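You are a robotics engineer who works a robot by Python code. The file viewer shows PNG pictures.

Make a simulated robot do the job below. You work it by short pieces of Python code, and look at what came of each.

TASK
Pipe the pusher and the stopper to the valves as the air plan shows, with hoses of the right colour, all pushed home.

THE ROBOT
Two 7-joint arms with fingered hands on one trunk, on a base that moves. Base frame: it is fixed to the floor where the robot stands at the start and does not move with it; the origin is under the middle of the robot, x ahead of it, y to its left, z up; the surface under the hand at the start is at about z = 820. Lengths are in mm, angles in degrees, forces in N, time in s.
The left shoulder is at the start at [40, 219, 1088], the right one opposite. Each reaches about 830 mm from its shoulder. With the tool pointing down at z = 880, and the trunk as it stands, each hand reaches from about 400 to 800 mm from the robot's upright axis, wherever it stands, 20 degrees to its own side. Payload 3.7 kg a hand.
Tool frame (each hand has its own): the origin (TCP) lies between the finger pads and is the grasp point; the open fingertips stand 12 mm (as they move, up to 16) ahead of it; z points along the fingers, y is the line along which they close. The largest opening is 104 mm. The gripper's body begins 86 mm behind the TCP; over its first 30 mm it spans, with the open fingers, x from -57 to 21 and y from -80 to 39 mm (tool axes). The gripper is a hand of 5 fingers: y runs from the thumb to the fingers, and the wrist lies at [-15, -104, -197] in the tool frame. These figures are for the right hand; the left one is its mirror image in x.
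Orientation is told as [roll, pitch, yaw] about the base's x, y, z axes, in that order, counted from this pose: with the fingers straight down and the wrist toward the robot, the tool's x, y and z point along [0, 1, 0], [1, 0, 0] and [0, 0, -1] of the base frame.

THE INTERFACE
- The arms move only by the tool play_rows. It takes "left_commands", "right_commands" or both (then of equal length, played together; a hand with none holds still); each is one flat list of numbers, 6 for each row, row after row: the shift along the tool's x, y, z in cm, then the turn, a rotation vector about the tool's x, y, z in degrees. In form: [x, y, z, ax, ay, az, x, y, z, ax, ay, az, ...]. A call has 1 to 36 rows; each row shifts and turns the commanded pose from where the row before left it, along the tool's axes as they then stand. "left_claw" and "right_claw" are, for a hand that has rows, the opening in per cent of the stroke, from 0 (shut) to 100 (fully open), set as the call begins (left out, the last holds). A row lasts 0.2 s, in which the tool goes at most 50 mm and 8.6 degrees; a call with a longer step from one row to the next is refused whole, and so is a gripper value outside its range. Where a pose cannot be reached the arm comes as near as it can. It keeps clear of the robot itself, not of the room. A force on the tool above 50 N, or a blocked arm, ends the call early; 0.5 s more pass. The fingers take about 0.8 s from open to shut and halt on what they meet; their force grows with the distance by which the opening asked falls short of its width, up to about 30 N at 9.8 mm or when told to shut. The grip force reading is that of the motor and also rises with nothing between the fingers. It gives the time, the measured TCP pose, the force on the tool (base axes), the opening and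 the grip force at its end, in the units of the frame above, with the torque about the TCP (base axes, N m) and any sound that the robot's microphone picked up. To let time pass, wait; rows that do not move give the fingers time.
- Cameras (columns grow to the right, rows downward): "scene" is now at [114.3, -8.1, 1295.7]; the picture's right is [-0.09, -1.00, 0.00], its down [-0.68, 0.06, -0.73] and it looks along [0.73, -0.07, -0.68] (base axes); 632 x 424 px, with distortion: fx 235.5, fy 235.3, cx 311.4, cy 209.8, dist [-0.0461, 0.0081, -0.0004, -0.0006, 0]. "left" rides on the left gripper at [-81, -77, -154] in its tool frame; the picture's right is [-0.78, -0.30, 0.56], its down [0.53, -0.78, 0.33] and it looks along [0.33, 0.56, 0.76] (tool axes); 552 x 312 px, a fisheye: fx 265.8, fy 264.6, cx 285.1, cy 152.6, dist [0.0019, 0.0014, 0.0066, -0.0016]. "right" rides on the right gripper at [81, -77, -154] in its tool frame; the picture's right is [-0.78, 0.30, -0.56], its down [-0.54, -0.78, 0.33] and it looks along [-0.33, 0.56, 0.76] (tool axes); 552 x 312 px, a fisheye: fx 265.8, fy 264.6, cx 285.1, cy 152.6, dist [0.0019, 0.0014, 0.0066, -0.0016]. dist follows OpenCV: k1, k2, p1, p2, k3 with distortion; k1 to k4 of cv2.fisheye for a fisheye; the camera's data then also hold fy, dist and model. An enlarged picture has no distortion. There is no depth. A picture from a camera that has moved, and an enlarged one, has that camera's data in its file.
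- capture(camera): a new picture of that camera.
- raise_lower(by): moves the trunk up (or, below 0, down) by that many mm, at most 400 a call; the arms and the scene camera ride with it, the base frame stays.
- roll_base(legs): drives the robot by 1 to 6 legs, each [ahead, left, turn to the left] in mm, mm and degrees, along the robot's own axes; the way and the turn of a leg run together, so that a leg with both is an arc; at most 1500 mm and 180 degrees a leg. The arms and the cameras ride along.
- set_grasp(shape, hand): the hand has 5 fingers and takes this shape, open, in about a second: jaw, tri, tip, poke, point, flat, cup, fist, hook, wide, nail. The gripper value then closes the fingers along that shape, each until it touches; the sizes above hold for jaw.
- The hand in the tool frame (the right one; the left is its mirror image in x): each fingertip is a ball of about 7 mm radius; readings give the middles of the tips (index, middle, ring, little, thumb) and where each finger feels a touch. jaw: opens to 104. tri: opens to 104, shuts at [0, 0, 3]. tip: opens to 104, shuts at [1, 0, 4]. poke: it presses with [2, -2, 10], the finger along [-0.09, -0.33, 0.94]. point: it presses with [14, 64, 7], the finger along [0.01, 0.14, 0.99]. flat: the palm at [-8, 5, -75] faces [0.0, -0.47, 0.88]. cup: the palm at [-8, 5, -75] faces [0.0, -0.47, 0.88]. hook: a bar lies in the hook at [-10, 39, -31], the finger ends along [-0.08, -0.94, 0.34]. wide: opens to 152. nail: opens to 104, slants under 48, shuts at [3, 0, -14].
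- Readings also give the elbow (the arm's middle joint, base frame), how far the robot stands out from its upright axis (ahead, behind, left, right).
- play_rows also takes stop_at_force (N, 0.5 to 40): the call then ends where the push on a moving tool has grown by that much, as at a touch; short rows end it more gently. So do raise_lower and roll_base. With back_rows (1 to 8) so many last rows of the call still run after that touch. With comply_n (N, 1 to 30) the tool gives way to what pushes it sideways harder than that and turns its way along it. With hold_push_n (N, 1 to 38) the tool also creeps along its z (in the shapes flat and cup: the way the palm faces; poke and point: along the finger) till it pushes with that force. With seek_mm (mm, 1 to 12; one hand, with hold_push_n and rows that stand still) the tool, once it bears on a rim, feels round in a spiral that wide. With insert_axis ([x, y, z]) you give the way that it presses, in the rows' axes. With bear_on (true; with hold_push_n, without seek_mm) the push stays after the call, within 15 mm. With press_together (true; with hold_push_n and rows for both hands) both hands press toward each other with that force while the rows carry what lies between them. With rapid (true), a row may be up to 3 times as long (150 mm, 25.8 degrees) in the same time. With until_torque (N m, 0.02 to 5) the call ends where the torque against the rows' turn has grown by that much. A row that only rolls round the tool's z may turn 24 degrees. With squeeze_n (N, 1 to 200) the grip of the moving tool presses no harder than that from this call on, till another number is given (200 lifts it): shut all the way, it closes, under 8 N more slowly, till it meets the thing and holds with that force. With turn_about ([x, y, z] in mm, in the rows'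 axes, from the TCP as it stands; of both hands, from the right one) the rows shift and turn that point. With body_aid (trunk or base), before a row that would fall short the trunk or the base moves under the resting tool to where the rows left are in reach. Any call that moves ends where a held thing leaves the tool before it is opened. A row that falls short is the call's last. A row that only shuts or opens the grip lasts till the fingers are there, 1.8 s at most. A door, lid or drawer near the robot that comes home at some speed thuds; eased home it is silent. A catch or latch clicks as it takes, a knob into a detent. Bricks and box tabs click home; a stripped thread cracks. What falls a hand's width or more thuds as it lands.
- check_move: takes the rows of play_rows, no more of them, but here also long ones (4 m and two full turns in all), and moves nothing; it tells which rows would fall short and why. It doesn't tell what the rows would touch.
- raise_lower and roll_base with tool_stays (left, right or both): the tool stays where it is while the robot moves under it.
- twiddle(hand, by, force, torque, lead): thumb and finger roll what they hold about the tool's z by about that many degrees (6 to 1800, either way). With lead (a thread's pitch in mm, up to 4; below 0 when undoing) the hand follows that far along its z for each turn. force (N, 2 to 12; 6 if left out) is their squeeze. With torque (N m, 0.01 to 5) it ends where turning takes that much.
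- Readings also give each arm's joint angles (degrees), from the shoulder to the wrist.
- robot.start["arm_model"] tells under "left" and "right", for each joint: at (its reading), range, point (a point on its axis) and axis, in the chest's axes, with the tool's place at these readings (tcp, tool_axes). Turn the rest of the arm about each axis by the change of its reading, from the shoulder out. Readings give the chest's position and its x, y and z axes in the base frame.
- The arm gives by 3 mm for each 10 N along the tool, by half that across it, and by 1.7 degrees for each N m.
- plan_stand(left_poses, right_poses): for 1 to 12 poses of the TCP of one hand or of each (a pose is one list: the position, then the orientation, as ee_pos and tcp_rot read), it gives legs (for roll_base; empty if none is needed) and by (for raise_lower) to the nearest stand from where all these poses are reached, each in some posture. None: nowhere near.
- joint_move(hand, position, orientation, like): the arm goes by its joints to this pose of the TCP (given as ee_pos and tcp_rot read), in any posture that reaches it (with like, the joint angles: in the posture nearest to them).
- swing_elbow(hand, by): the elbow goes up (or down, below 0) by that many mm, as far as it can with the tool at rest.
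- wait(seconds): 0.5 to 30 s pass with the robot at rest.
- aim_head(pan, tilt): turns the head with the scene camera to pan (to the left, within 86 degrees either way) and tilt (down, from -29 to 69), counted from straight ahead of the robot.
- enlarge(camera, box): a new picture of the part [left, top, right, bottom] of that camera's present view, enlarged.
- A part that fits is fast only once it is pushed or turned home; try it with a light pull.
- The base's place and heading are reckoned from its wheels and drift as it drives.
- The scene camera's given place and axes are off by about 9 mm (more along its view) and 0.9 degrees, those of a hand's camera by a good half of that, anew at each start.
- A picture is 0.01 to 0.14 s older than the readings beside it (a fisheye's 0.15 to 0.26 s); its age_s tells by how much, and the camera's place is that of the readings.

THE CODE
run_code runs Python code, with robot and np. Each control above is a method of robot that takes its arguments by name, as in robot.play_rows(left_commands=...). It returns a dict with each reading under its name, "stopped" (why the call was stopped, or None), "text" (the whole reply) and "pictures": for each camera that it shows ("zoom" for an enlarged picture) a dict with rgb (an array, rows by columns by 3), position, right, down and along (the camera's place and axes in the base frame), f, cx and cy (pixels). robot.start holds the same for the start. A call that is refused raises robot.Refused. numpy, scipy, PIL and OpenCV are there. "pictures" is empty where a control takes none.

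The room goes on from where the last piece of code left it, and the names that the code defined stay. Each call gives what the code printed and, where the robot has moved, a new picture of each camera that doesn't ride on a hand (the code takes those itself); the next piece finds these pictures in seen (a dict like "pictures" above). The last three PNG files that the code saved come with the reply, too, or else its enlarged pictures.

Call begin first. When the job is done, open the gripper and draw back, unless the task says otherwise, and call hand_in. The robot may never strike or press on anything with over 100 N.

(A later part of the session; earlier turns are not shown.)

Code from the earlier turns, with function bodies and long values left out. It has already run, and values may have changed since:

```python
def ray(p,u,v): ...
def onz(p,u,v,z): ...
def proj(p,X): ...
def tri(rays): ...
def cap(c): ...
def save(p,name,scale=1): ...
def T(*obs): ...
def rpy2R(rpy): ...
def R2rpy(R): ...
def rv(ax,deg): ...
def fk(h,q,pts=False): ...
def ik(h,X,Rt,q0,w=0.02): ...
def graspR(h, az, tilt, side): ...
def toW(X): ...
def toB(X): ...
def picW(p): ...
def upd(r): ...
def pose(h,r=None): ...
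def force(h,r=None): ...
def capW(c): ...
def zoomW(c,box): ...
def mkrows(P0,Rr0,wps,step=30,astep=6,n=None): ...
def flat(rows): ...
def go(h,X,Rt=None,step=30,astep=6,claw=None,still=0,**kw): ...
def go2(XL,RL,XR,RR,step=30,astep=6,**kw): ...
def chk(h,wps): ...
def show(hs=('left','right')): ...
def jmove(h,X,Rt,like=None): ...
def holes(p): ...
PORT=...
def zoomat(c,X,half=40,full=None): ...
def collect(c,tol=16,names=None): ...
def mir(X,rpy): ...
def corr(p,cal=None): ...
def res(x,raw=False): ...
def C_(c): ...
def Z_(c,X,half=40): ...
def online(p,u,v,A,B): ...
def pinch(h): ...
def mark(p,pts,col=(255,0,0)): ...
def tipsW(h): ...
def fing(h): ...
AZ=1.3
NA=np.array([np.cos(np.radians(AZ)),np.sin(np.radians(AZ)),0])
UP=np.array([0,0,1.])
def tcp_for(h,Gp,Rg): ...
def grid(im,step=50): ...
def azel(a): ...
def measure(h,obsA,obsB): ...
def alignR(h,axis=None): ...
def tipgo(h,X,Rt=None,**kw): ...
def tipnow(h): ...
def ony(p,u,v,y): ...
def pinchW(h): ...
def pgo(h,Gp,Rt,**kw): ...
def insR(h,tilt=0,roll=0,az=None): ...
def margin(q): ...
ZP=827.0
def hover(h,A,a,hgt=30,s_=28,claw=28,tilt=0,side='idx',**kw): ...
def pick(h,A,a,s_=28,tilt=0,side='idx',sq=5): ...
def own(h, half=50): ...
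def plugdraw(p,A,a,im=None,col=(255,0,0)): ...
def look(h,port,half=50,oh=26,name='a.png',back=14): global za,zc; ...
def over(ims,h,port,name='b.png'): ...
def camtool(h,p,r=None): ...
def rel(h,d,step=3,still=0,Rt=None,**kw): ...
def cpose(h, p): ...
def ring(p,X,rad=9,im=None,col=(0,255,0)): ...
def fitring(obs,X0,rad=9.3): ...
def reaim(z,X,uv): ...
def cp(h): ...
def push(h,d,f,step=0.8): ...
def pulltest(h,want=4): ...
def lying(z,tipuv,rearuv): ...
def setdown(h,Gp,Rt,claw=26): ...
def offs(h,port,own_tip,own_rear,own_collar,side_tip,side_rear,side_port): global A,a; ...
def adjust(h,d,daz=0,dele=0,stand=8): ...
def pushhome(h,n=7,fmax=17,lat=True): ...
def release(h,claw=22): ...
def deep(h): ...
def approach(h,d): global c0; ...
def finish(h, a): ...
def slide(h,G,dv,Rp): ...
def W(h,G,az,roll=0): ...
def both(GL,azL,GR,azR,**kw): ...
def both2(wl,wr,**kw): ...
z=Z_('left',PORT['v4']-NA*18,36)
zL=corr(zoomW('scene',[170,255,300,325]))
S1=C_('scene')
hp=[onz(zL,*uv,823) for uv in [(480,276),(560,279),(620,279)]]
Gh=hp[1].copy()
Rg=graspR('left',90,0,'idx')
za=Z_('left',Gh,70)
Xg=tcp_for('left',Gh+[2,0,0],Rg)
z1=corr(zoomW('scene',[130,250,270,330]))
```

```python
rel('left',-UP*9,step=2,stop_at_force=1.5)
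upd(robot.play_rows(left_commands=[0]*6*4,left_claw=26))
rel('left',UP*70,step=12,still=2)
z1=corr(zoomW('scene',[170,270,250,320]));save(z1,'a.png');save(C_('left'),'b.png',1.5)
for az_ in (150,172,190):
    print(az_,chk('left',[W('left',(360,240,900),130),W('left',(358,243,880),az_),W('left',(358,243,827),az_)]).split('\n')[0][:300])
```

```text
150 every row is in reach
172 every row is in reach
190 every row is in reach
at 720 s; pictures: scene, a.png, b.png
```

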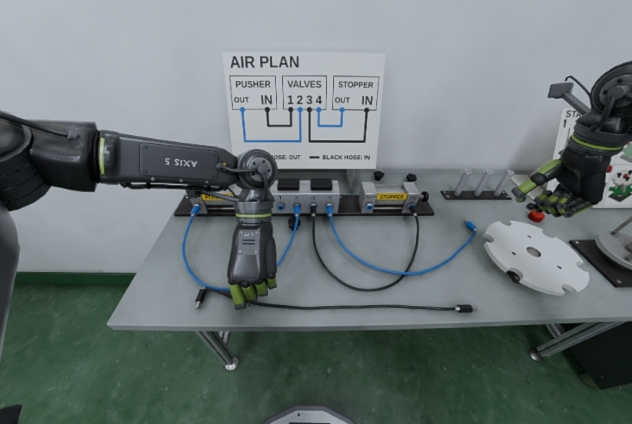

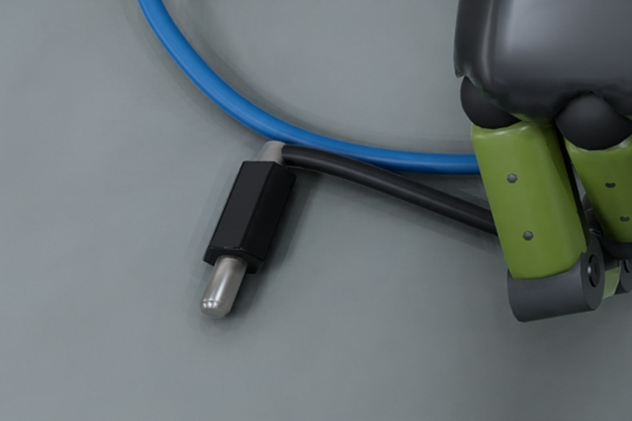

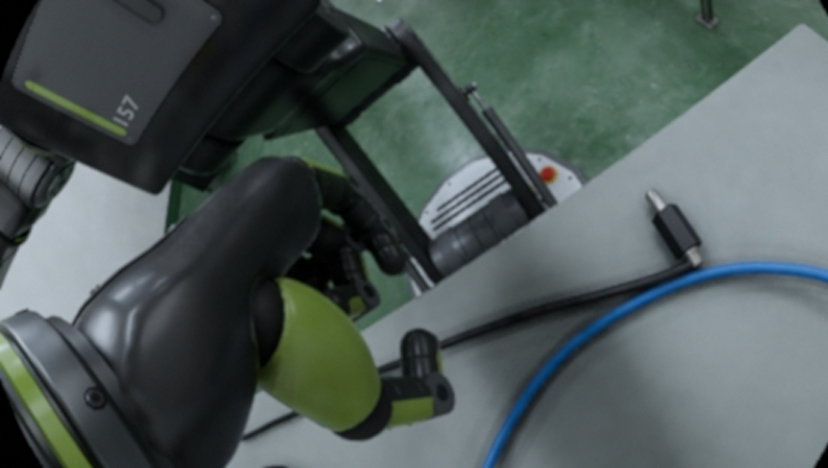

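```python
A,a=lying(z1,(214,308),(275,147));G=A-a*27;lat=np.cross(UP,a)
for uv in [(340,167),(400,187),(450,205),(490,220)]:
    X=onz(z1,*uv,823);print('hose along',round((X-G)@a,1),'lat',round((X-G)@lat,1))
go('left',*W('left',(360,230,905),130),step=25)
a2=rv(UP,-6)@a
za=hover('left',G+a2*27,a2,hgt=38,claw=26,s_=27)
if za is not None: save(plugdraw(za,A,a),'a.png');save(C_('left'),'b.png',1.5)
```

```text
tip [333.3 237.  827. ] rear [379.8 237.1 827. ] len 46.5 az -179.9
hose along -16.0 lat 18.5
hose along -10.2 lat 37.2
hose along -4.9 lat 52.7
hose along -0.6 lat 65.0
left [363.2 237.7 849.9] rpy [  0.2   0.  -96. ] F [-0.  -0.2 -0.3] w 27.7 gf 0.1 q [109.1, 70.3, -120.4, 113.2, -53.7, 58.0, 110.7]
at 725 s; pictures: scene, a.png, b.png
```

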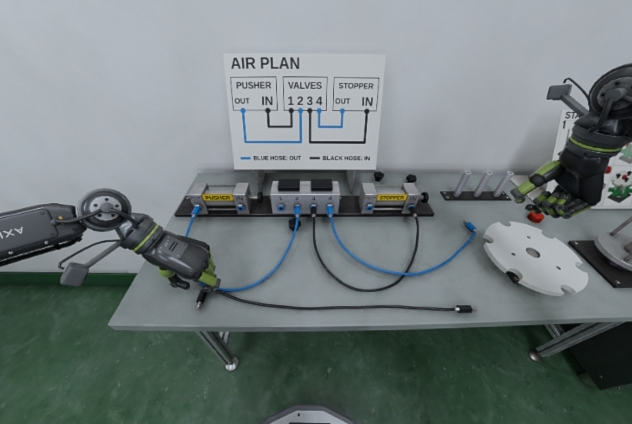

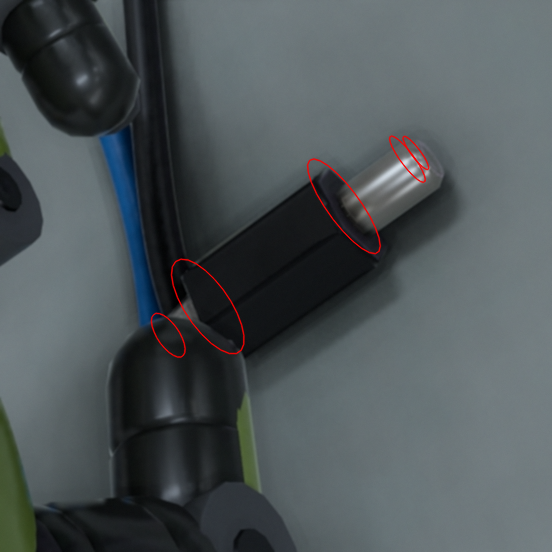

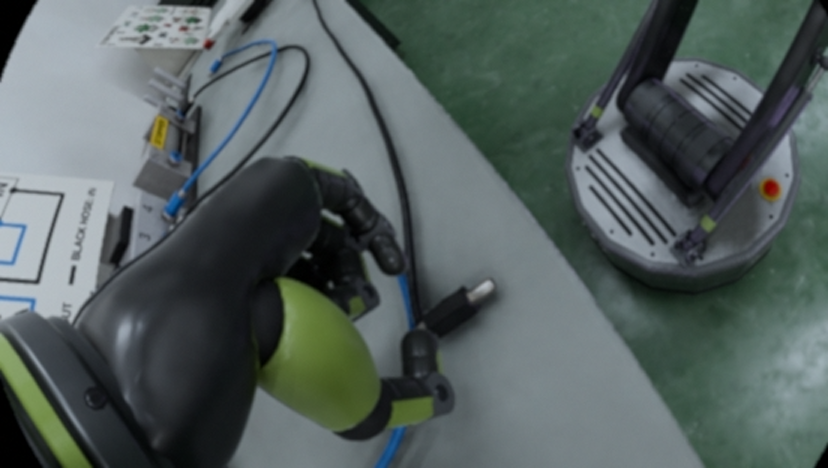

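```python
A2=onz(za,429,160,ZP);print(A2-A);G=A2-a*26.5
ok=pick('left',G+a2*27,a2,s_=27)
print(deep('left'))
if ok and deep('left'): upd(robot.play_rows(left_commands=[0]*6*5,left_claw=0,squeeze_n=13));fing('left')
save(own('left'),'a.png')
wp=[W('left',(365,260,865),150),W('left',(375,380,880),100),W('left',(390,520,900),85),W('left',(480,470,905),40),W('left',(540,330,900),10,15),W('left',(552,205,885),0,30)]
print(chk('left',wp).split('\n')[0][:300])
```

```text
[-1.1  2.2  0. ]
STOPPED: stopped in row 9 (left hand): the force on the tool changed by as much as was asked; the commanded pose now lies on the row's line, as far along as the tool got
touch: pinch [357.4 238.1 829. ] want [358.4 239.2 827. ]
tips [-2.1, 20.7, -14.1] [-3.2, -21.8, -15.1] touch [[-6.2, 17.2, -5.7], None, None, None, None]
[357.5 238.7 828.8] [-0.1 -0.8  2.4]
tips [-1.8, 20.1, -14.1] [-3.2, -21.8, -15.1] touch [[-6.7, 16.1, -6.8], None, None, None, None]
shut [359.3 238.7 827.4] 12.3 5.1
tips [-3.1, 12.4, -13.6] [-3.1, -15.1, -15.4] touch [[-5.4, 9.7, -13.2], None, None, None, [-3.3, -8.4, -13.7]]
lift [357.6 237.6 836.5] 12.0 5.2
tips [-3.1, 12.4, -13.6] [-3.1, -15.1, -15.4] touch [[-3.5, 8.2, -15.9], None, None, None, [-3.0, -9.1, -12.5]]
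True
tips [-2.5, 11.2, -14.0] [-3.1, -15.1, -15.4] touch [[-3.2, 5.3, -16.1], None, None, None, [-2.7, -9.9, -12.9]]
every row is in reach
at 735 s; pictures: scene, a.png
```

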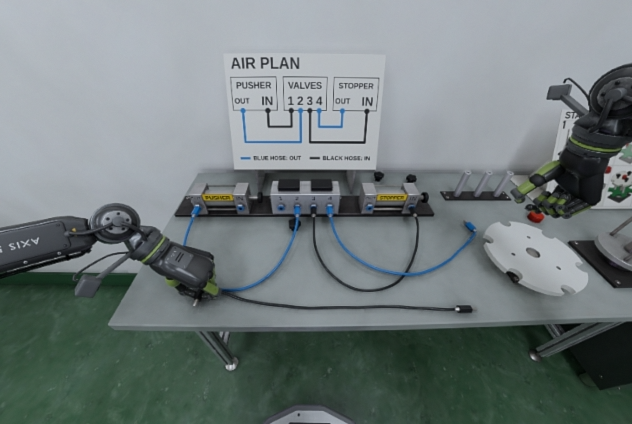

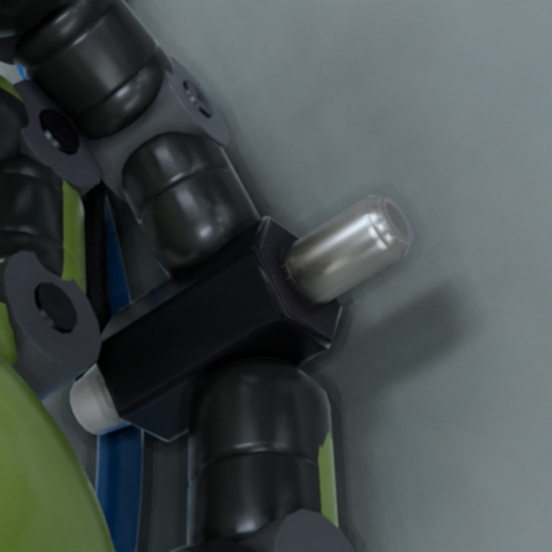

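```python
for w_ in [W('left',(360,255,862),155),W('left',(375,340,872),105),W('left',(400,470,878),88),W('left',(415,575,880),85)]:
    r=go('left',*w_,step=10,astep=5)
show(['left']);fing('left')
upd(robot.wait(seconds=0.5))
z1=corr(zoomW('scene',[230,240,380,330]));save(z1,'a.png')
```

```text
left [414.6 573.7 866. ] rpy [  0.2   0.4 175.4] F [-0.4  0.2 -1.4] w 9.2 gf 13.1 q [100.0, 54.8, -119.5, 45.4, -81.6, 114.0, -18.6]
tips [-4.1, 10.7, -14.2] [-2.8, -14.0, -15.3] touch [[-3.6, 6.6, -15.3], None, None, None, [-3.3, -9.3, -12.9]]
at 745 s; pictures: scene, a.png
```

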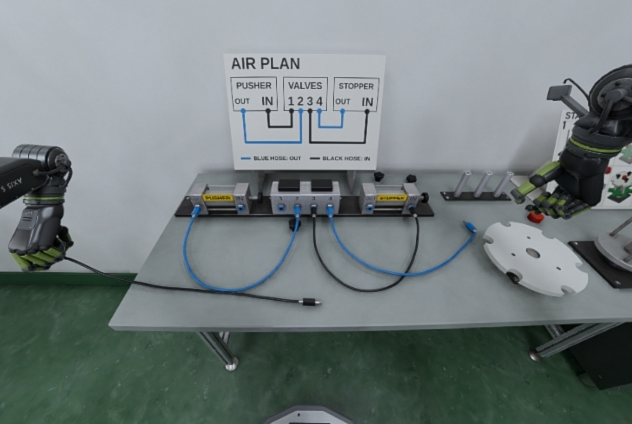

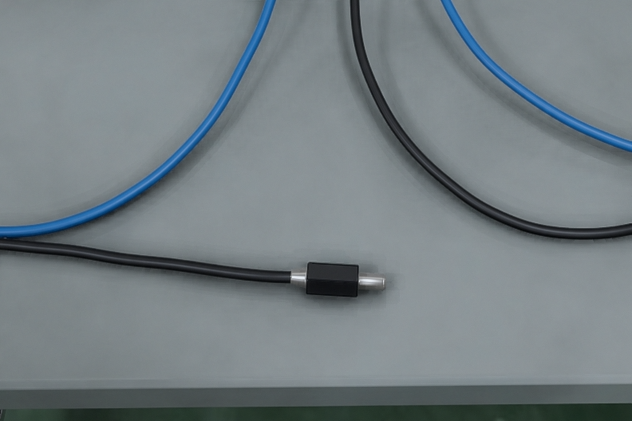

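```python
for w_ in [W('left',(510,535,895),60,5),W('left',(575,440,905),20,15)]:
    r=go('left',*w_,step=10,astep=5)
i1=C_('scene')
for w_ in [W('left',(565,320,912),0,25),W('left',(552,225,900),-3,32)]:
    r=go('left',*w_,step=8,astep=5)
show(['left']);fing('left')
i2=C_('scene');save(np.vstack([i1['rgb'][150:340,60:420],i2['rgb'][150:340,60:420]]),'a.png',2.5)
```

```text
left [548. 218. 887.] rpy [-0.3 32.  87.2] F [-1.2  0.1 -0.9] w 9.1 gf 13.1 q [103.7, 38.8, -108.4, 80.3, -82.0, 85.1, -53.2]
tips [-5.5, 11.0, -14.2] [-2.8, -14.0, -15.3] touch [[-4.2, 6.6, -15.6], None, None, None, [-3.8, -8.8, -12.4]]
at 758 s; pictures: scene, a.png
```

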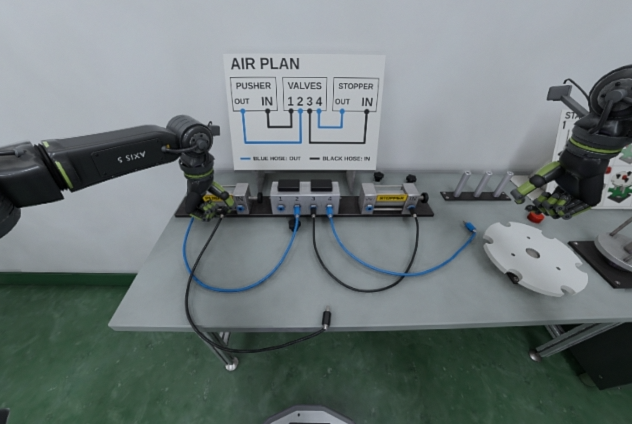

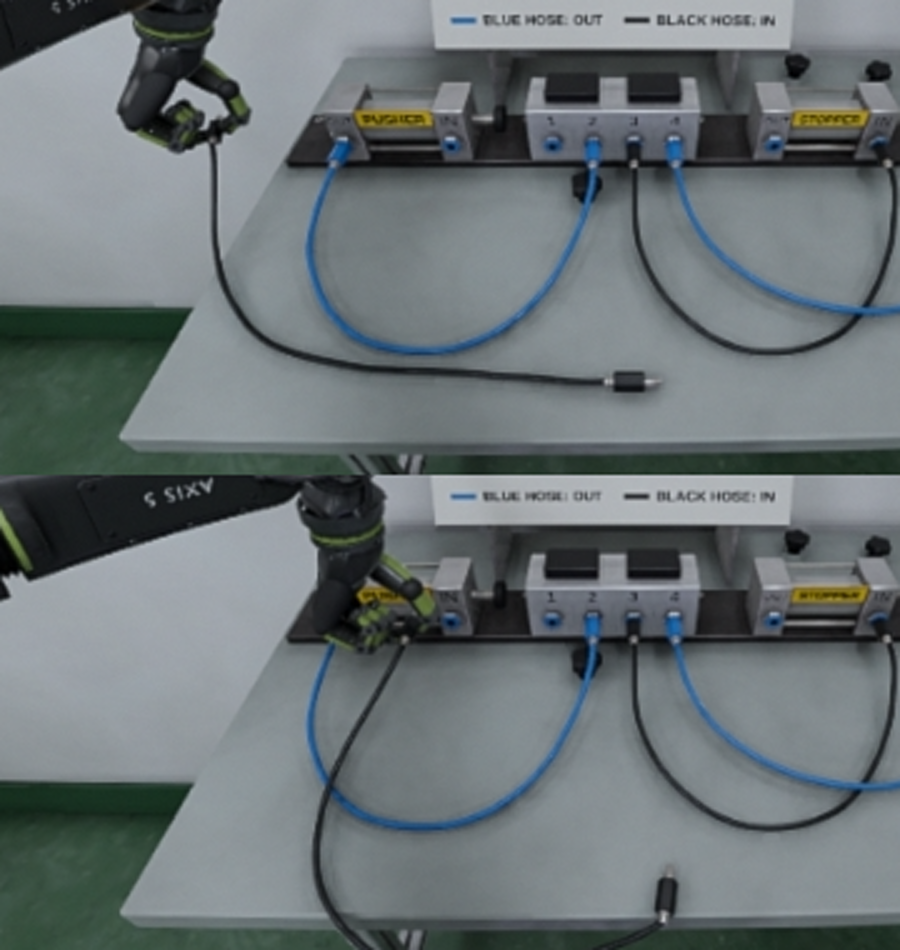

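```python
z1=corr(zoomW('scene',[295,295,360,345]));save(z1,'a.png')
for az_ in (-10,10):
    print(chk('right',[W('right',(380,-150,950),0,10),W('right',(322,-35,890),az_),W('right',(322,-35,827),az_)]).split('\n')[0][:300])
```

```text
every row is in reach
every row is in reach
at 758 s; pictures: scene, a.png
```

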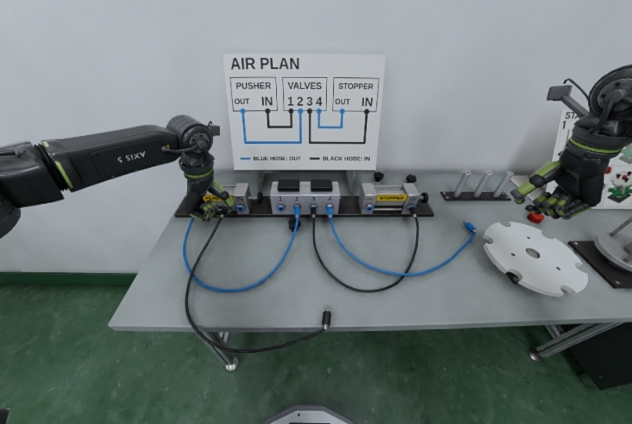

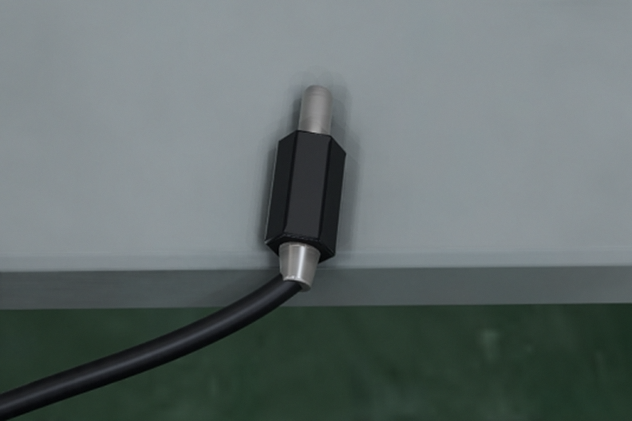

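```python
A,a=lying(z1,(317,92),(296,283));print('edge',onz(z1,400,267,820))
go('right',*W('right',(380,-170,950),0,10),step=35,claw=28)
go('right',*W('right',(325,-38,895),azel(a)[0]),step=25)
za=hover('right',A,a,hgt=38,claw=28,s_=26)
if za is not None: save(plugdraw(za,A,a),'a.png')
```

```text
tip [343.9 -31.2 827. ] rear [297.7 -24.1 827. ] len 46.8 az -8.8
edge [304.3 -49.8 820. ]
right [314.7 -28.8 850.9] rpy [ -0.1  -0.1 -98.8] F [ 0.4 -0.1 -0. ] w 29.0 gf 0.1 q [106.2, -2.0, -111.9, 104.5, -66.9, 100.0, 18.0]
at 764 s; pictures: scene, a.png
```

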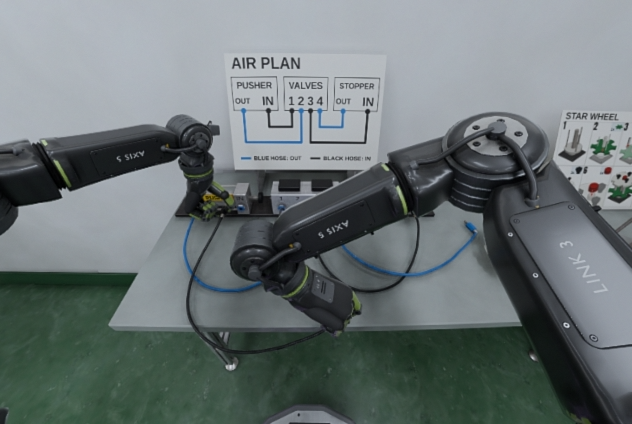

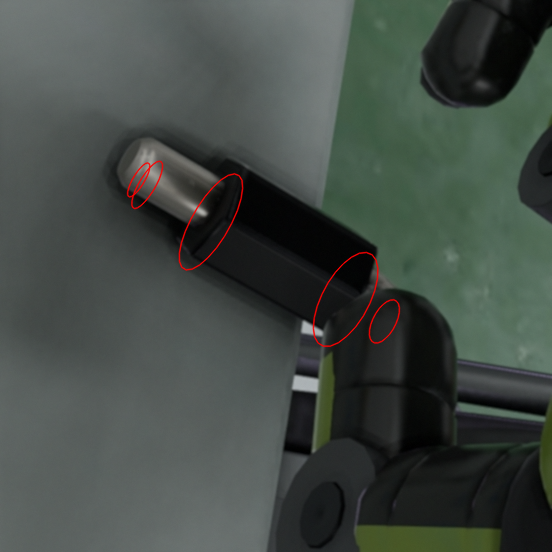

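```python
A2=onz(za,131,162,828);A2[2]=ZP;print(A2-A)
ok=pick('right',A2,a,s_=25.5)
print(deep('right'))
if ok:
    upd(robot.play_rows(right_commands=[0]*6*4,right_claw=0,squeeze_n=10));fing('right')
    go('right',*W('right',(345,-25,850),-15),step=8,astep=4)
    go('right',*W('right',(430,5,852),-30),step=8,astep=4)
    show();fing('right');fing('left')
S1=C_('scene');save(S1,'a.png',2)
```

```text
[ 2.2 -1.7  0. ]
STOPPED: stopped in row 8 (right hand): the force on the tool changed by as much as was asked; the commanded pose now lies on the row's line, as far along as the tool got
touch: pinch [320.4 -26.7 827.9] want [321.  -29.1 827. ]
tips [1.7, 21.0, -14.1] [1.7, -23.3, -14.3] touch [[6.0, 18.7, -6.1], None, None, None, None]
[319.4 -28.5 827.5] [ 0.5 -0.1  1.8]
tips [2.3, 22.3, -13.9] [1.7, -23.3, -14.3] touch [[6.5, 18.0, -6.6], None, None, None, [1.9, -23.2, -7.4]]
shut [320.3 -28.9 827.9] 13.2 5.3
tips [2.6, 13.4, -14.6] [2.8, -14.7, -15.2] touch [[4.1, 10.7, -12.8], None, None, None, [3.1, -10.2, -13.0]]
lift [320.3 -27.9 836.7] 12.5 5.1
tips [2.6, 13.4, -14.6] [2.8, -14.7, -15.2] touch [[3.7, 8.3, -14.9], None, None, None, [2.6, -9.9, -14.4]]
True
tips [3.5, 11.1, -13.3] [2.0, -14.6, -16.1] touch [[3.2, 6.9, -16.0], None, None, None, [3.4, -10.1, -12.6]]
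left [548.9 218.7 886.1] rpy [-0.4 32.1 87.2] F [ 0.1 -0.8 -0.3] w 8.9 gf 12.9 q [104.6, 38.8, -109.3, 80.6, -81.4, 84.8, -53.1]
right [426.    7.4 838.1] rpy [   0.1    0.3 -120.1] F [-0.1 -0.4  0. ] w 10.7 gf 9.9 q [90.5, -6.1, -101.1, 66.1, -77.4, 115.8, 13.0]
tips [3.5, 11.1, -13.3] [4.1, -13.9, -15.1] touch [[2.9, 6.6, -14.3], None, None, None, [2.7, -8.7, -13.6]]
tips [-4.6, 10.5, -13.9] [-3.8, -13.5, -15.0] touch [[-3.5, 6.6, -15.1], None, None, None, [-4.2, -9.8, -14.7]]
at 777 s; pictures: scene, a.png
```

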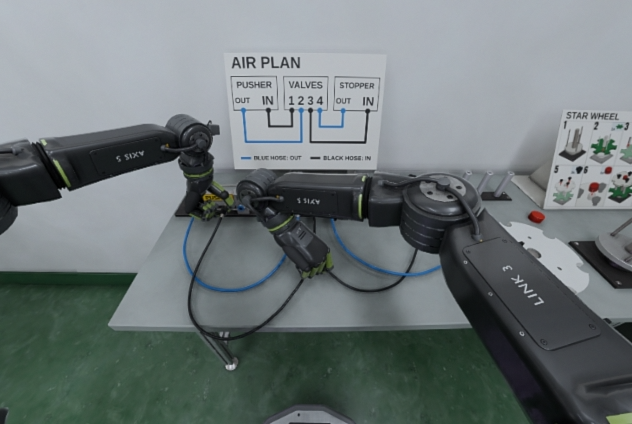

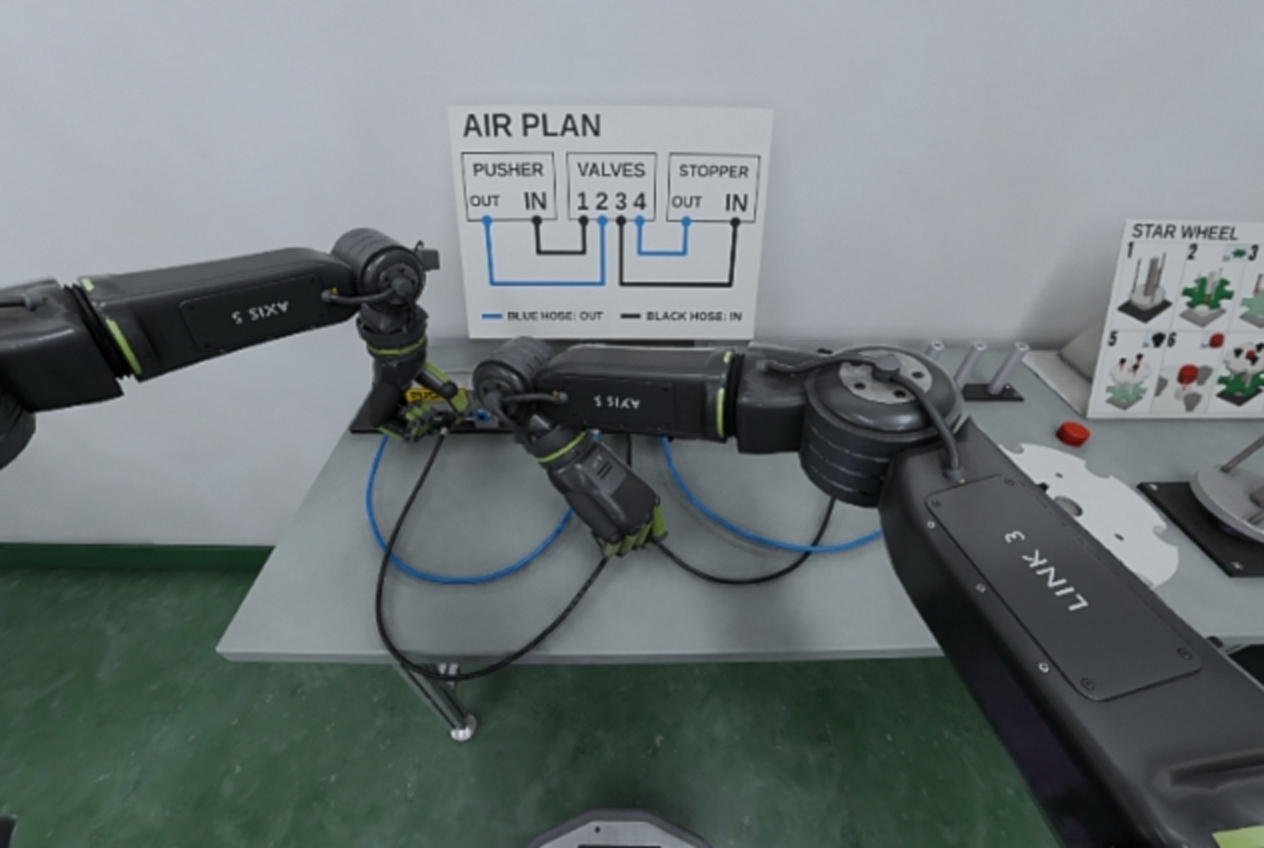

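```python
go('right',*W('right',(440,-20,900),-20,20),step=10,astep=4)
go('right',(490,-50,925),insR('right',0,72,0),step=10,astep=5)
Rl=insR('left',0,32)
pgo('left',PORT['pI']-NA*45+UP*15,Rl,step=8,astep=4)
pgo('left',PORT['pI']-NA*42-UP*1.0,Rl,step=5,astep=4,still=2)
upd(robot.wait(seconds=0.5));show();fing('left');fing('right')
ims=look('left','pI',back=24,oh=30)
```

```text
left [553.9 196.8 850.4] rpy [ 0.  31.6 91.6] F [-0.1  0.2 -0.4] w 8.8 gf 13.2 q [100.8, 35.0, -109.6, 78.8, -82.6, 82.3, -46.4]
right [487.1 -49.5 926.5] rpy [ -0.6  72.  -90.4] F [-0.3 -0.2  0.3] w 10.1 gf 10.6 q [83.1, 44.0, -79.6, 97.5, -72.2, 68.6, -40.5]
tips [-3.9, 9.9, -14.5] [-3.8, -13.5, -15.0] touch [[-3.7, 7.1, -14.5], None, None, None, [-3.6, -9.0, -13.7]]
tips [4.4, 11.2, -14.4] [2.3, -13.6, -15.0] touch [[4.2, 7.8, -15.3], None, None, None, [2.9, -9.0, -14.1]]
at 786 s; pictures: scene, a.png
```

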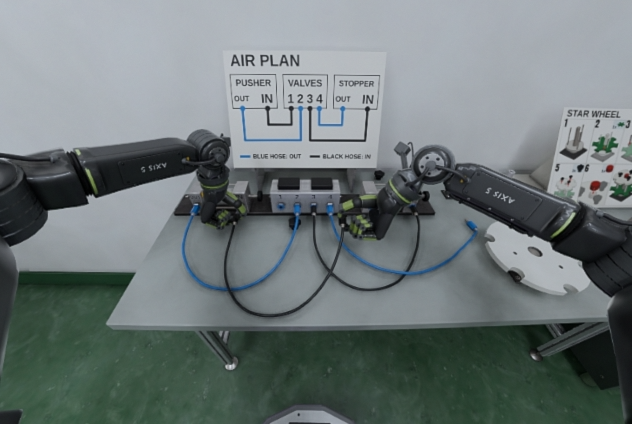

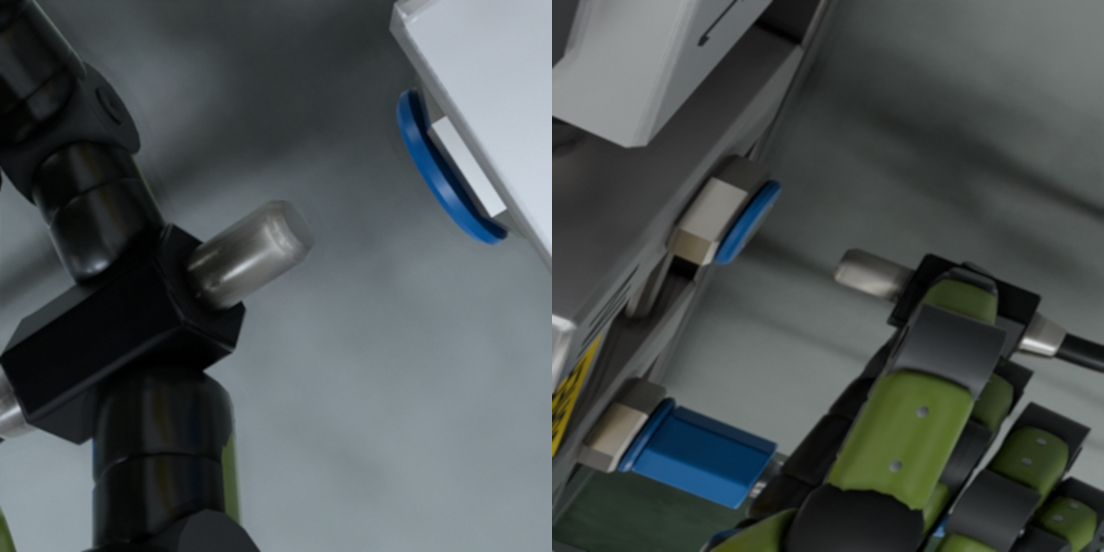

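```python
d=offs('left','pI',(297,225),(-3,414),(454,166),(290,266),(508,344),(200,224))
az_,el_=azel(a)
adjust('left',d,daz=np.clip((AZ-az_)*0.7,-5,5),dele=np.clip(-el_*0.5,-3,3),stand=10);show(['left'])
ims=look('left','pI',back=24,oh=30,name='b.png')
```

```text
pred own [460.  150.5] pred side [221.1 216.7]
reaim deg 0.68
reaim deg 0.53
tip [581.7 205.3 862.5] [0.9 0.9] rear [533.7 203.3 859.6] [0.8 0.8] len 48.1 az,el (2.3, 3.4) in hand [-28.1   0.2 -14.3] [-100.   -2.   -6.]
tip-port (n,t,z) [-18.4   3.4  -1.3]
left [564.2 193.4 852.5] rpy [ 1.8 31.7 91.7] F [-0.1  0.3 -0.3] w 8.8 gf 12.7 q [100.1, 32.6, -109.1, 73.9, -81.1, 84.0, -50.0]
at 787 s; pictures: scene, a.png, b.png
```

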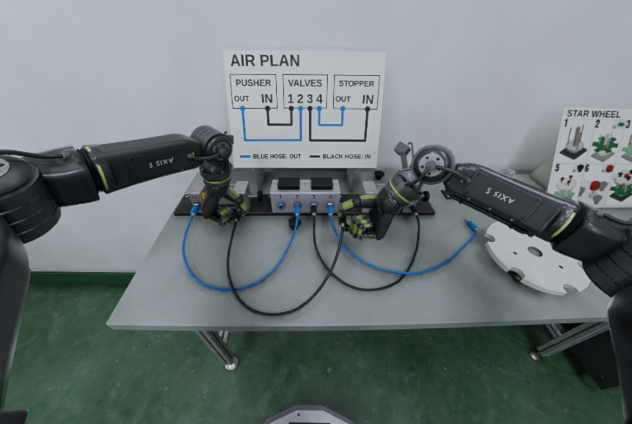

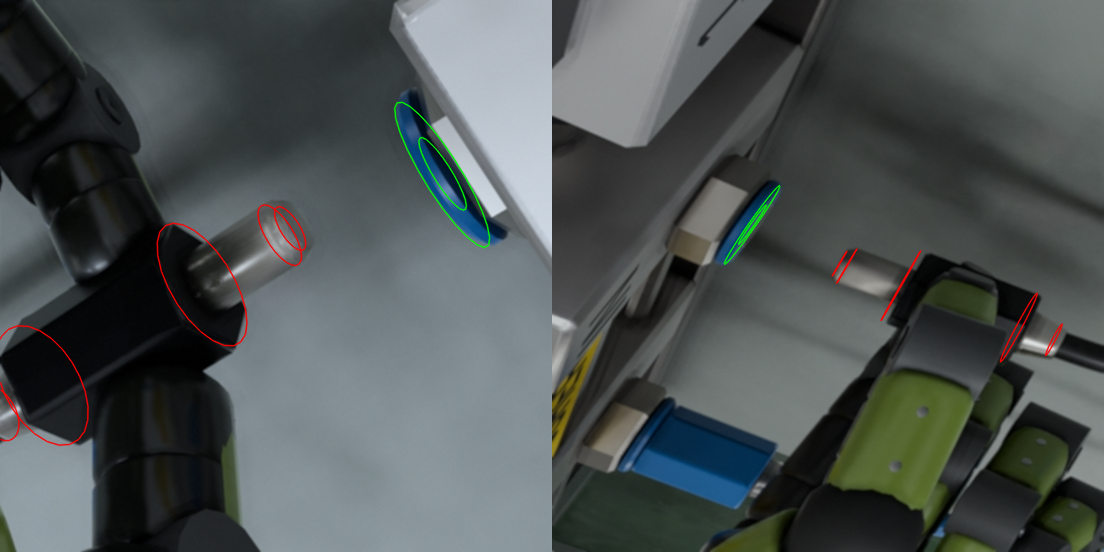

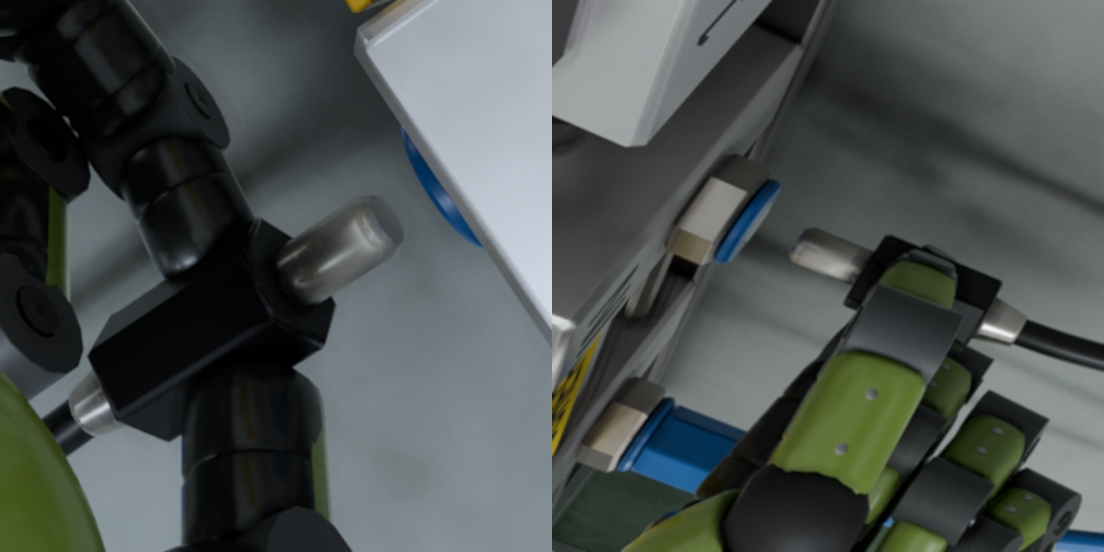

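```python
pc=proj(za,PORT['pI']+NA*1.5)[0]+[-6,15.5]
d=offs('left','pI',(386,220),(86,409),tuple(pc),(245,245),(468,331),(200,224))
if abs(d[1])<3 and abs(d[2])<3:
    dep=approach('left',d)
    if dep>2.2: snap=finish('left',a)
    ims=look('left','pI',back=20,oh=30,name='b.png')
```

```text
pred own [456.8 152.8] pred side [220.8 216.5]
reaim deg 0.68
reaim deg 0.52
tip [591.4 201.3 864.2] [0.8 0.8] rear [543.2 200.2 862. ] [1. 1.] len 48.3 az,el (1.3, 2.6) in hand [-27.   -0.1 -14.5] [-100.   -3.   -7.]
tip-port (n,t,z) [-8.9 -0.8  0.4]
STOPPED: stopped in row 10 (left hand): the force on the tool changed by as much as was asked; the commanded pose now lies on the row's line, as far along as the tool got
moved [11.2  1.3 -0.7] depth 2.3 F [-1.2 -0.3 -0.1]
tips [-3.9, 9.9, -14.5] [-2.6, -14.3, -14.8] touch [[-4.2, 6.6, -13.1], None, None, None, [-2.5, -8.9, -14.1]]
moved [15.6  2.7  1.1] F [-5.5  0.5 -1.1] w 8.9 13.1 []
tips [-3.9, 9.9, -14.5] [-2.6, -14.3, -14.8] touch [[-2.9, 7.6, -14.4], None, None, None, [-2.4, -8.8, -14.3]]
tips [-2.3, 9.0, -14.2] [-2.6, -14.3, -14.8] touch [[-3.6, 6.3, -13.2], None, None, None, [-3.1, -8.4, -13.8]]
moved [17.4  1.5  1.1] F [-4.4 -0.5 -0.7] w 7.8 22.2 []
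moved [18.9  1.1  0.7] F [-7.2  0.5 -0.6] w 7.8 22.4 []
moved [19.8  1.8 -0.1] F [-9.9  0.6 -0.4] w 7.7 21.7 []
moved [20.6  1.8 -0.5] F [-13.2   0.8  -0.3] w 7.7 21.9 []
moved [21.9  2.  -1.5] F [-15.5   0.7   0.4] w 7.8 22.2 []
moved [24.8  0.4 -0.8] F [-12.    0.6   0.2] w 7.9 22.3 ['heard: snap']
moved [25.   0.4 -0.6] F [-14.3   0.    0.5] w 7.9 21.9 []
tips [-2.3, 9.0, -14.2] [-2.0, -14.7, -15.3] touch [[-3.4, 6.5, -14.1], None, None, None, [-2.6, -9.0, -14.9]]
at 806 s; pictures: scene, a.png, b.png
```

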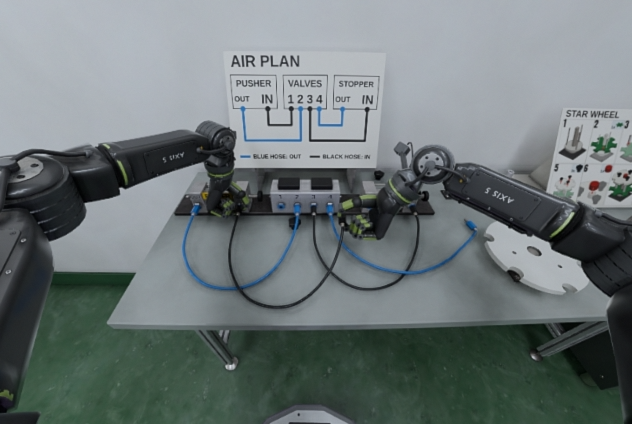

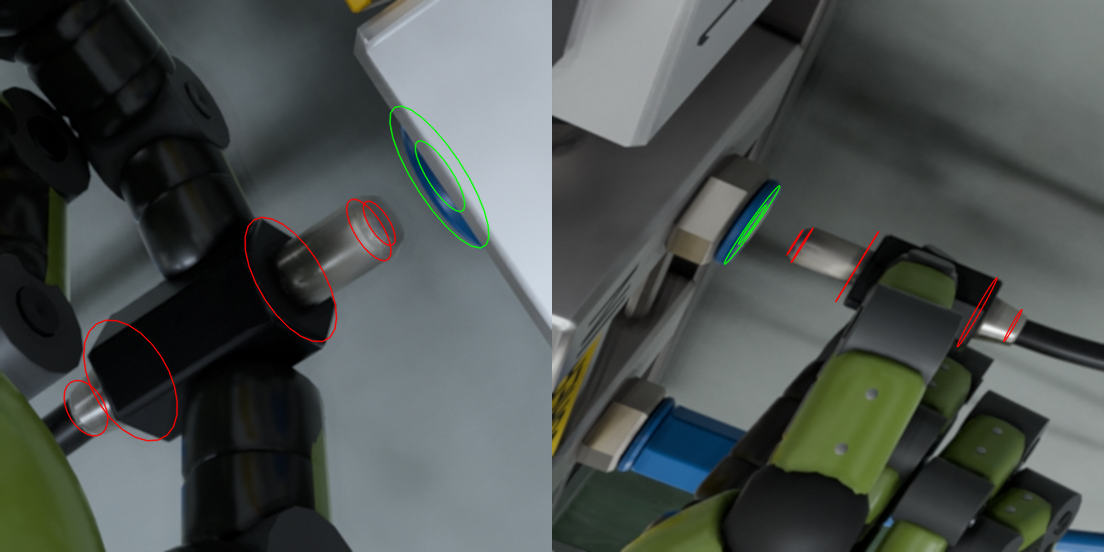

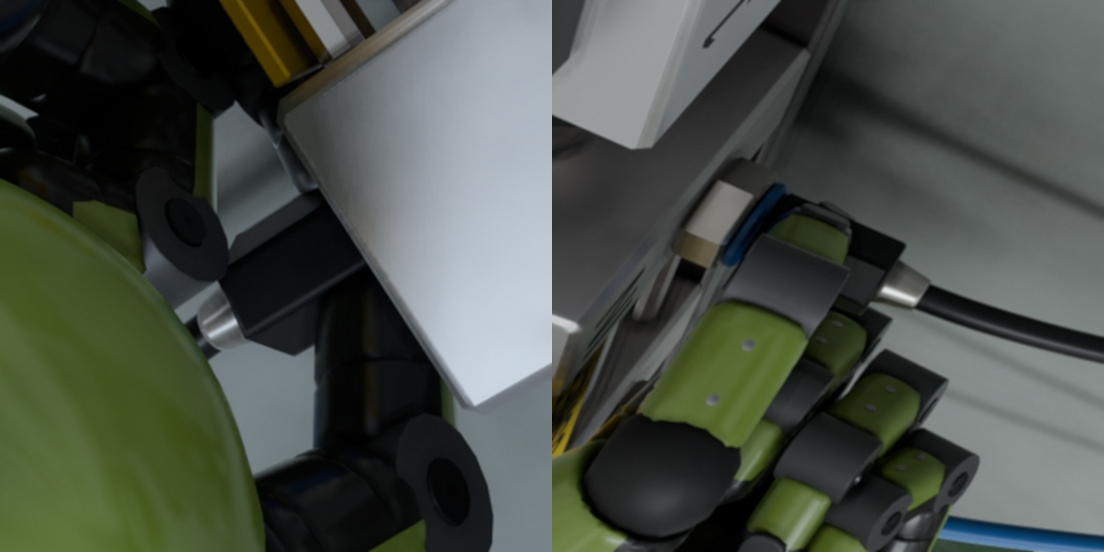

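```python
pulltest('left');release('left')
z=Z_('right',PORT['pI']-NA*18,30);save(z,'c.png')
go('left',(450,380,1010),insR('left',0,40,0),step=35)
wp=[W('right',(450,-10,895),-40,30),W('right',(435,14,860),-75,0),W('right',(435,14,827),-75,0)]
print(chk('right',wp).split('\n')[0][:300])
go('right',*wp[0],step=10,astep=5);go('right',*wp[1],step=10,astep=5)
Rt=wp[1][1]
pgo('right',(435,14,840),Rt,step=6)
r=pgo('right',(435,14,824),Rt,step=2,stop_at_force=1.5);print(pinchW('right'))
i1=own('right')
upd(robot.play_rows(right_commands=[0]*6*8,right_claw=21));fing('right')
i2=own('right');save(np.hstack([i1['rgb'],i2['rgb']]),'a.png');show(['right'])
```

```text
pull [ 4.5 -1.4 -2.4] moved [22.5  2.1  0.5]
tips [-2.3, 9.0, -14.2] [-4.9, -13.6, -14.8] touch [[-2.4, 5.7, -13.8], None, None, None, [-4.2, -9.2, -14.2]]
every row is in reach
STOPPED: stopped in row 9 (right hand): the force on the tool changed by as much as was asked; the commanded pose now lies on the row's line, as far along as the tool got
[434.6  14.2 827.3]
tips [1.2, 17.6, -14.5] [2.2, -19.4, -15.1] touch [[2.5, 14.5, -10.6], [-7.9, 11.3, -23.4], None, None, None]
right [432.1  16.6 813.4] rpy [  -0.1    0.  -164.9] F [-0.2 -0.1  0.9] w 22.4 gf 0.1 q [86.6, -4.3, -99.8, 52.5, -62.0, 107.9, 43.5]
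at 832 s; pictures: scene, c.png, a.png
```

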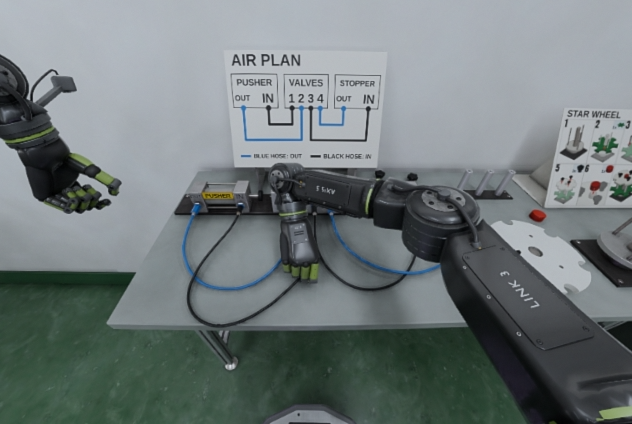

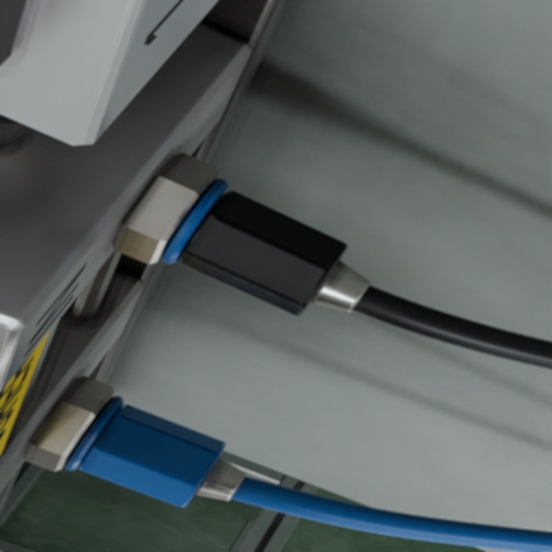

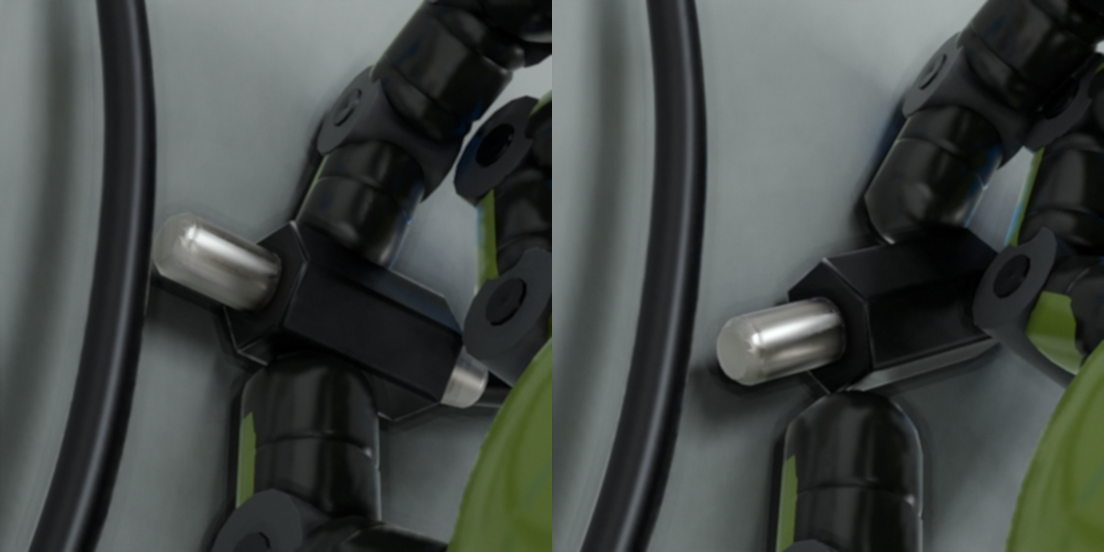

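```python
tp=onz(i2,186,352,ZP);hf=onz(i2,286,327,ZP);print(tp,hf,azel(tp-hf),pinchW('right'))
e1=onz(i2,312,296,834);e2=onz(i2,430,262,834);print('edge',azel(e1-e2))
Gc=pinchW('right');Gc[2]=827.5
pgo('right',Gc,graspR('right',-58,0,'idx'),step=2,astep=3,still=2)
i1=own('right')
upd(robot.play_rows(right_commands=[0]*6*3,hold_push_n=3))
upd(robot.play_rows(right_commands=[0]*6*8,right_claw=0,squeeze_n=5,hold_push_n=3));fing('right');show(['right'])
i2=own('right');save(np.hstack([i1['rgb'],i2['rgb']]),'a.png')
```

```text
[451.5   0.4 827. ] [438.7   9.4 827. ] (-35.2, 0.0) [433.4  15.2 828.2]
edge (-33.1, 0.0)
tips [3.2, 13.6, -14.6] [3.0, -15.3, -14.8] touch [[3.2, 12.2, -12.2], None, None, None, [4.8, -10.2, -13.0]]
right [433.9  16.7 812.7] rpy [   0.4   -0.3 -148.1] F [-0.4 -0.4  2.7] w 13.7 gf 5.7 q [87.5, -7.9, -102.2, 52.3, -67.1, 112.1, 29.8]
at 837 s; pictures: scene, a.png
```

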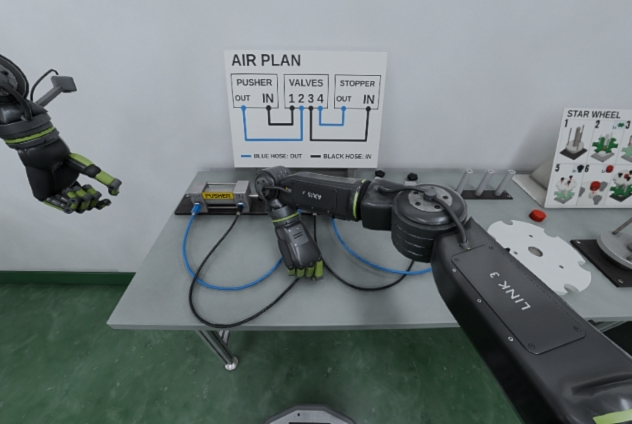

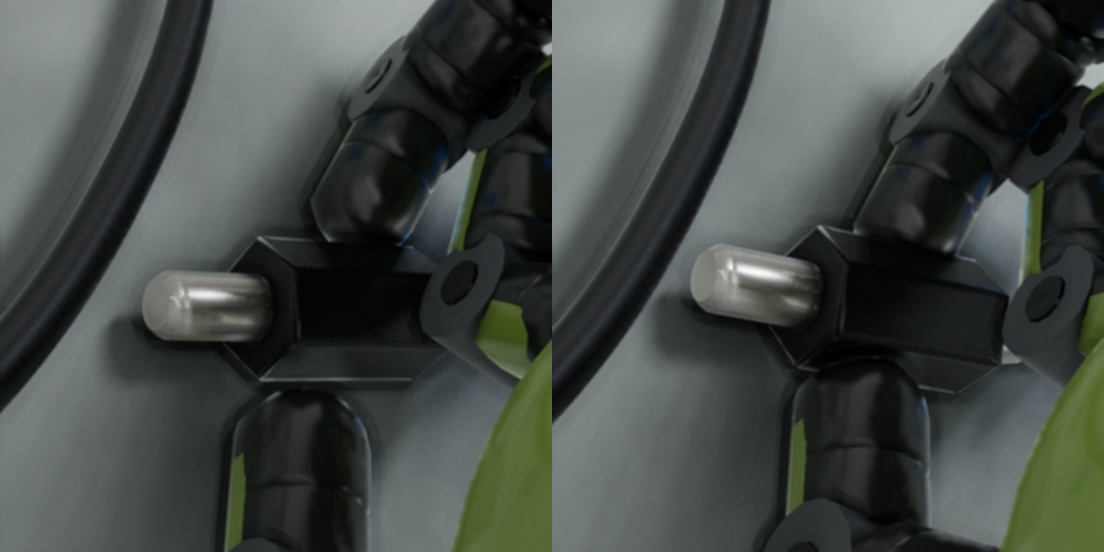

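```python
rel('right',UP*8,step=4);upd(robot.play_rows(right_commands=[0]*6*3,right_claw=0,squeeze_n=9));fing('right')
r=upd(robot.raise_lower(by=80,tool_stays='right'));show(['right']);fing('right')
Rt=graspR('right',-30,0,'idx')
print(chk('right',[W('right',(420,5,836),-30),W('right',(420,5,827),-30)]).split('\n')[0][:300])
pgo('right',(420,5,837),Rt,step=4,astep=3)
r=pgo('right',(420,5,824),Rt,step=2,stop_at_force=1.5);print(pinchW('right'))
i1=own('right')
upd(robot.play_rows(right_commands=[0]*6*8,right_claw=20));fing('right')
i2=own('right');save(np.hstack([i1['rgb'],i2['rgb']]),'a.png');show(['right'])
```

```text
tips [3.2, 13.6, -14.6] [1.1, -13.4, -15.2] touch [[1.9, 8.2, -14.5], None, None, None, [4.5, -9.5, -14.4]]
right [434.   14.6 817.8] rpy [   0.2   -0.3 -148.1] F [-0.2 -0.5 -0.5] w 12.2 gf 8.9 q [80.1, -10.7, -106.4, 45.3, -71.6, 106.8, 25.0]
tips [3.2, 13.6, -14.6] [1.1, -13.4, -15.2] touch [[1.9, 8.0, -15.3], None, None, None, [4.3, -9.1, -14.3]]
every row is in reach
STOPPED: stopped in row 8 (right hand): the force on the tool changed by as much as was asked; the commanded pose now lies on the row's line, as far along as the tool got
[420.7   6.6 827.3]
tips [2.9, 17.4, -13.7] [3.2, -17.4, -15.8] touch [[5.8, 12.2, -7.7], None, None, None, None]
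right [417.6   7.  812.9] rpy [  -0.1    0.  -120.1] F [ 0.2 -0.2  0.5] w 19.8 gf 0.1 q [77.6, -7.9, -102.9, 60.7, -88.6, 110.6, 11.0]
at 847 s; pictures: scene, a.png
```

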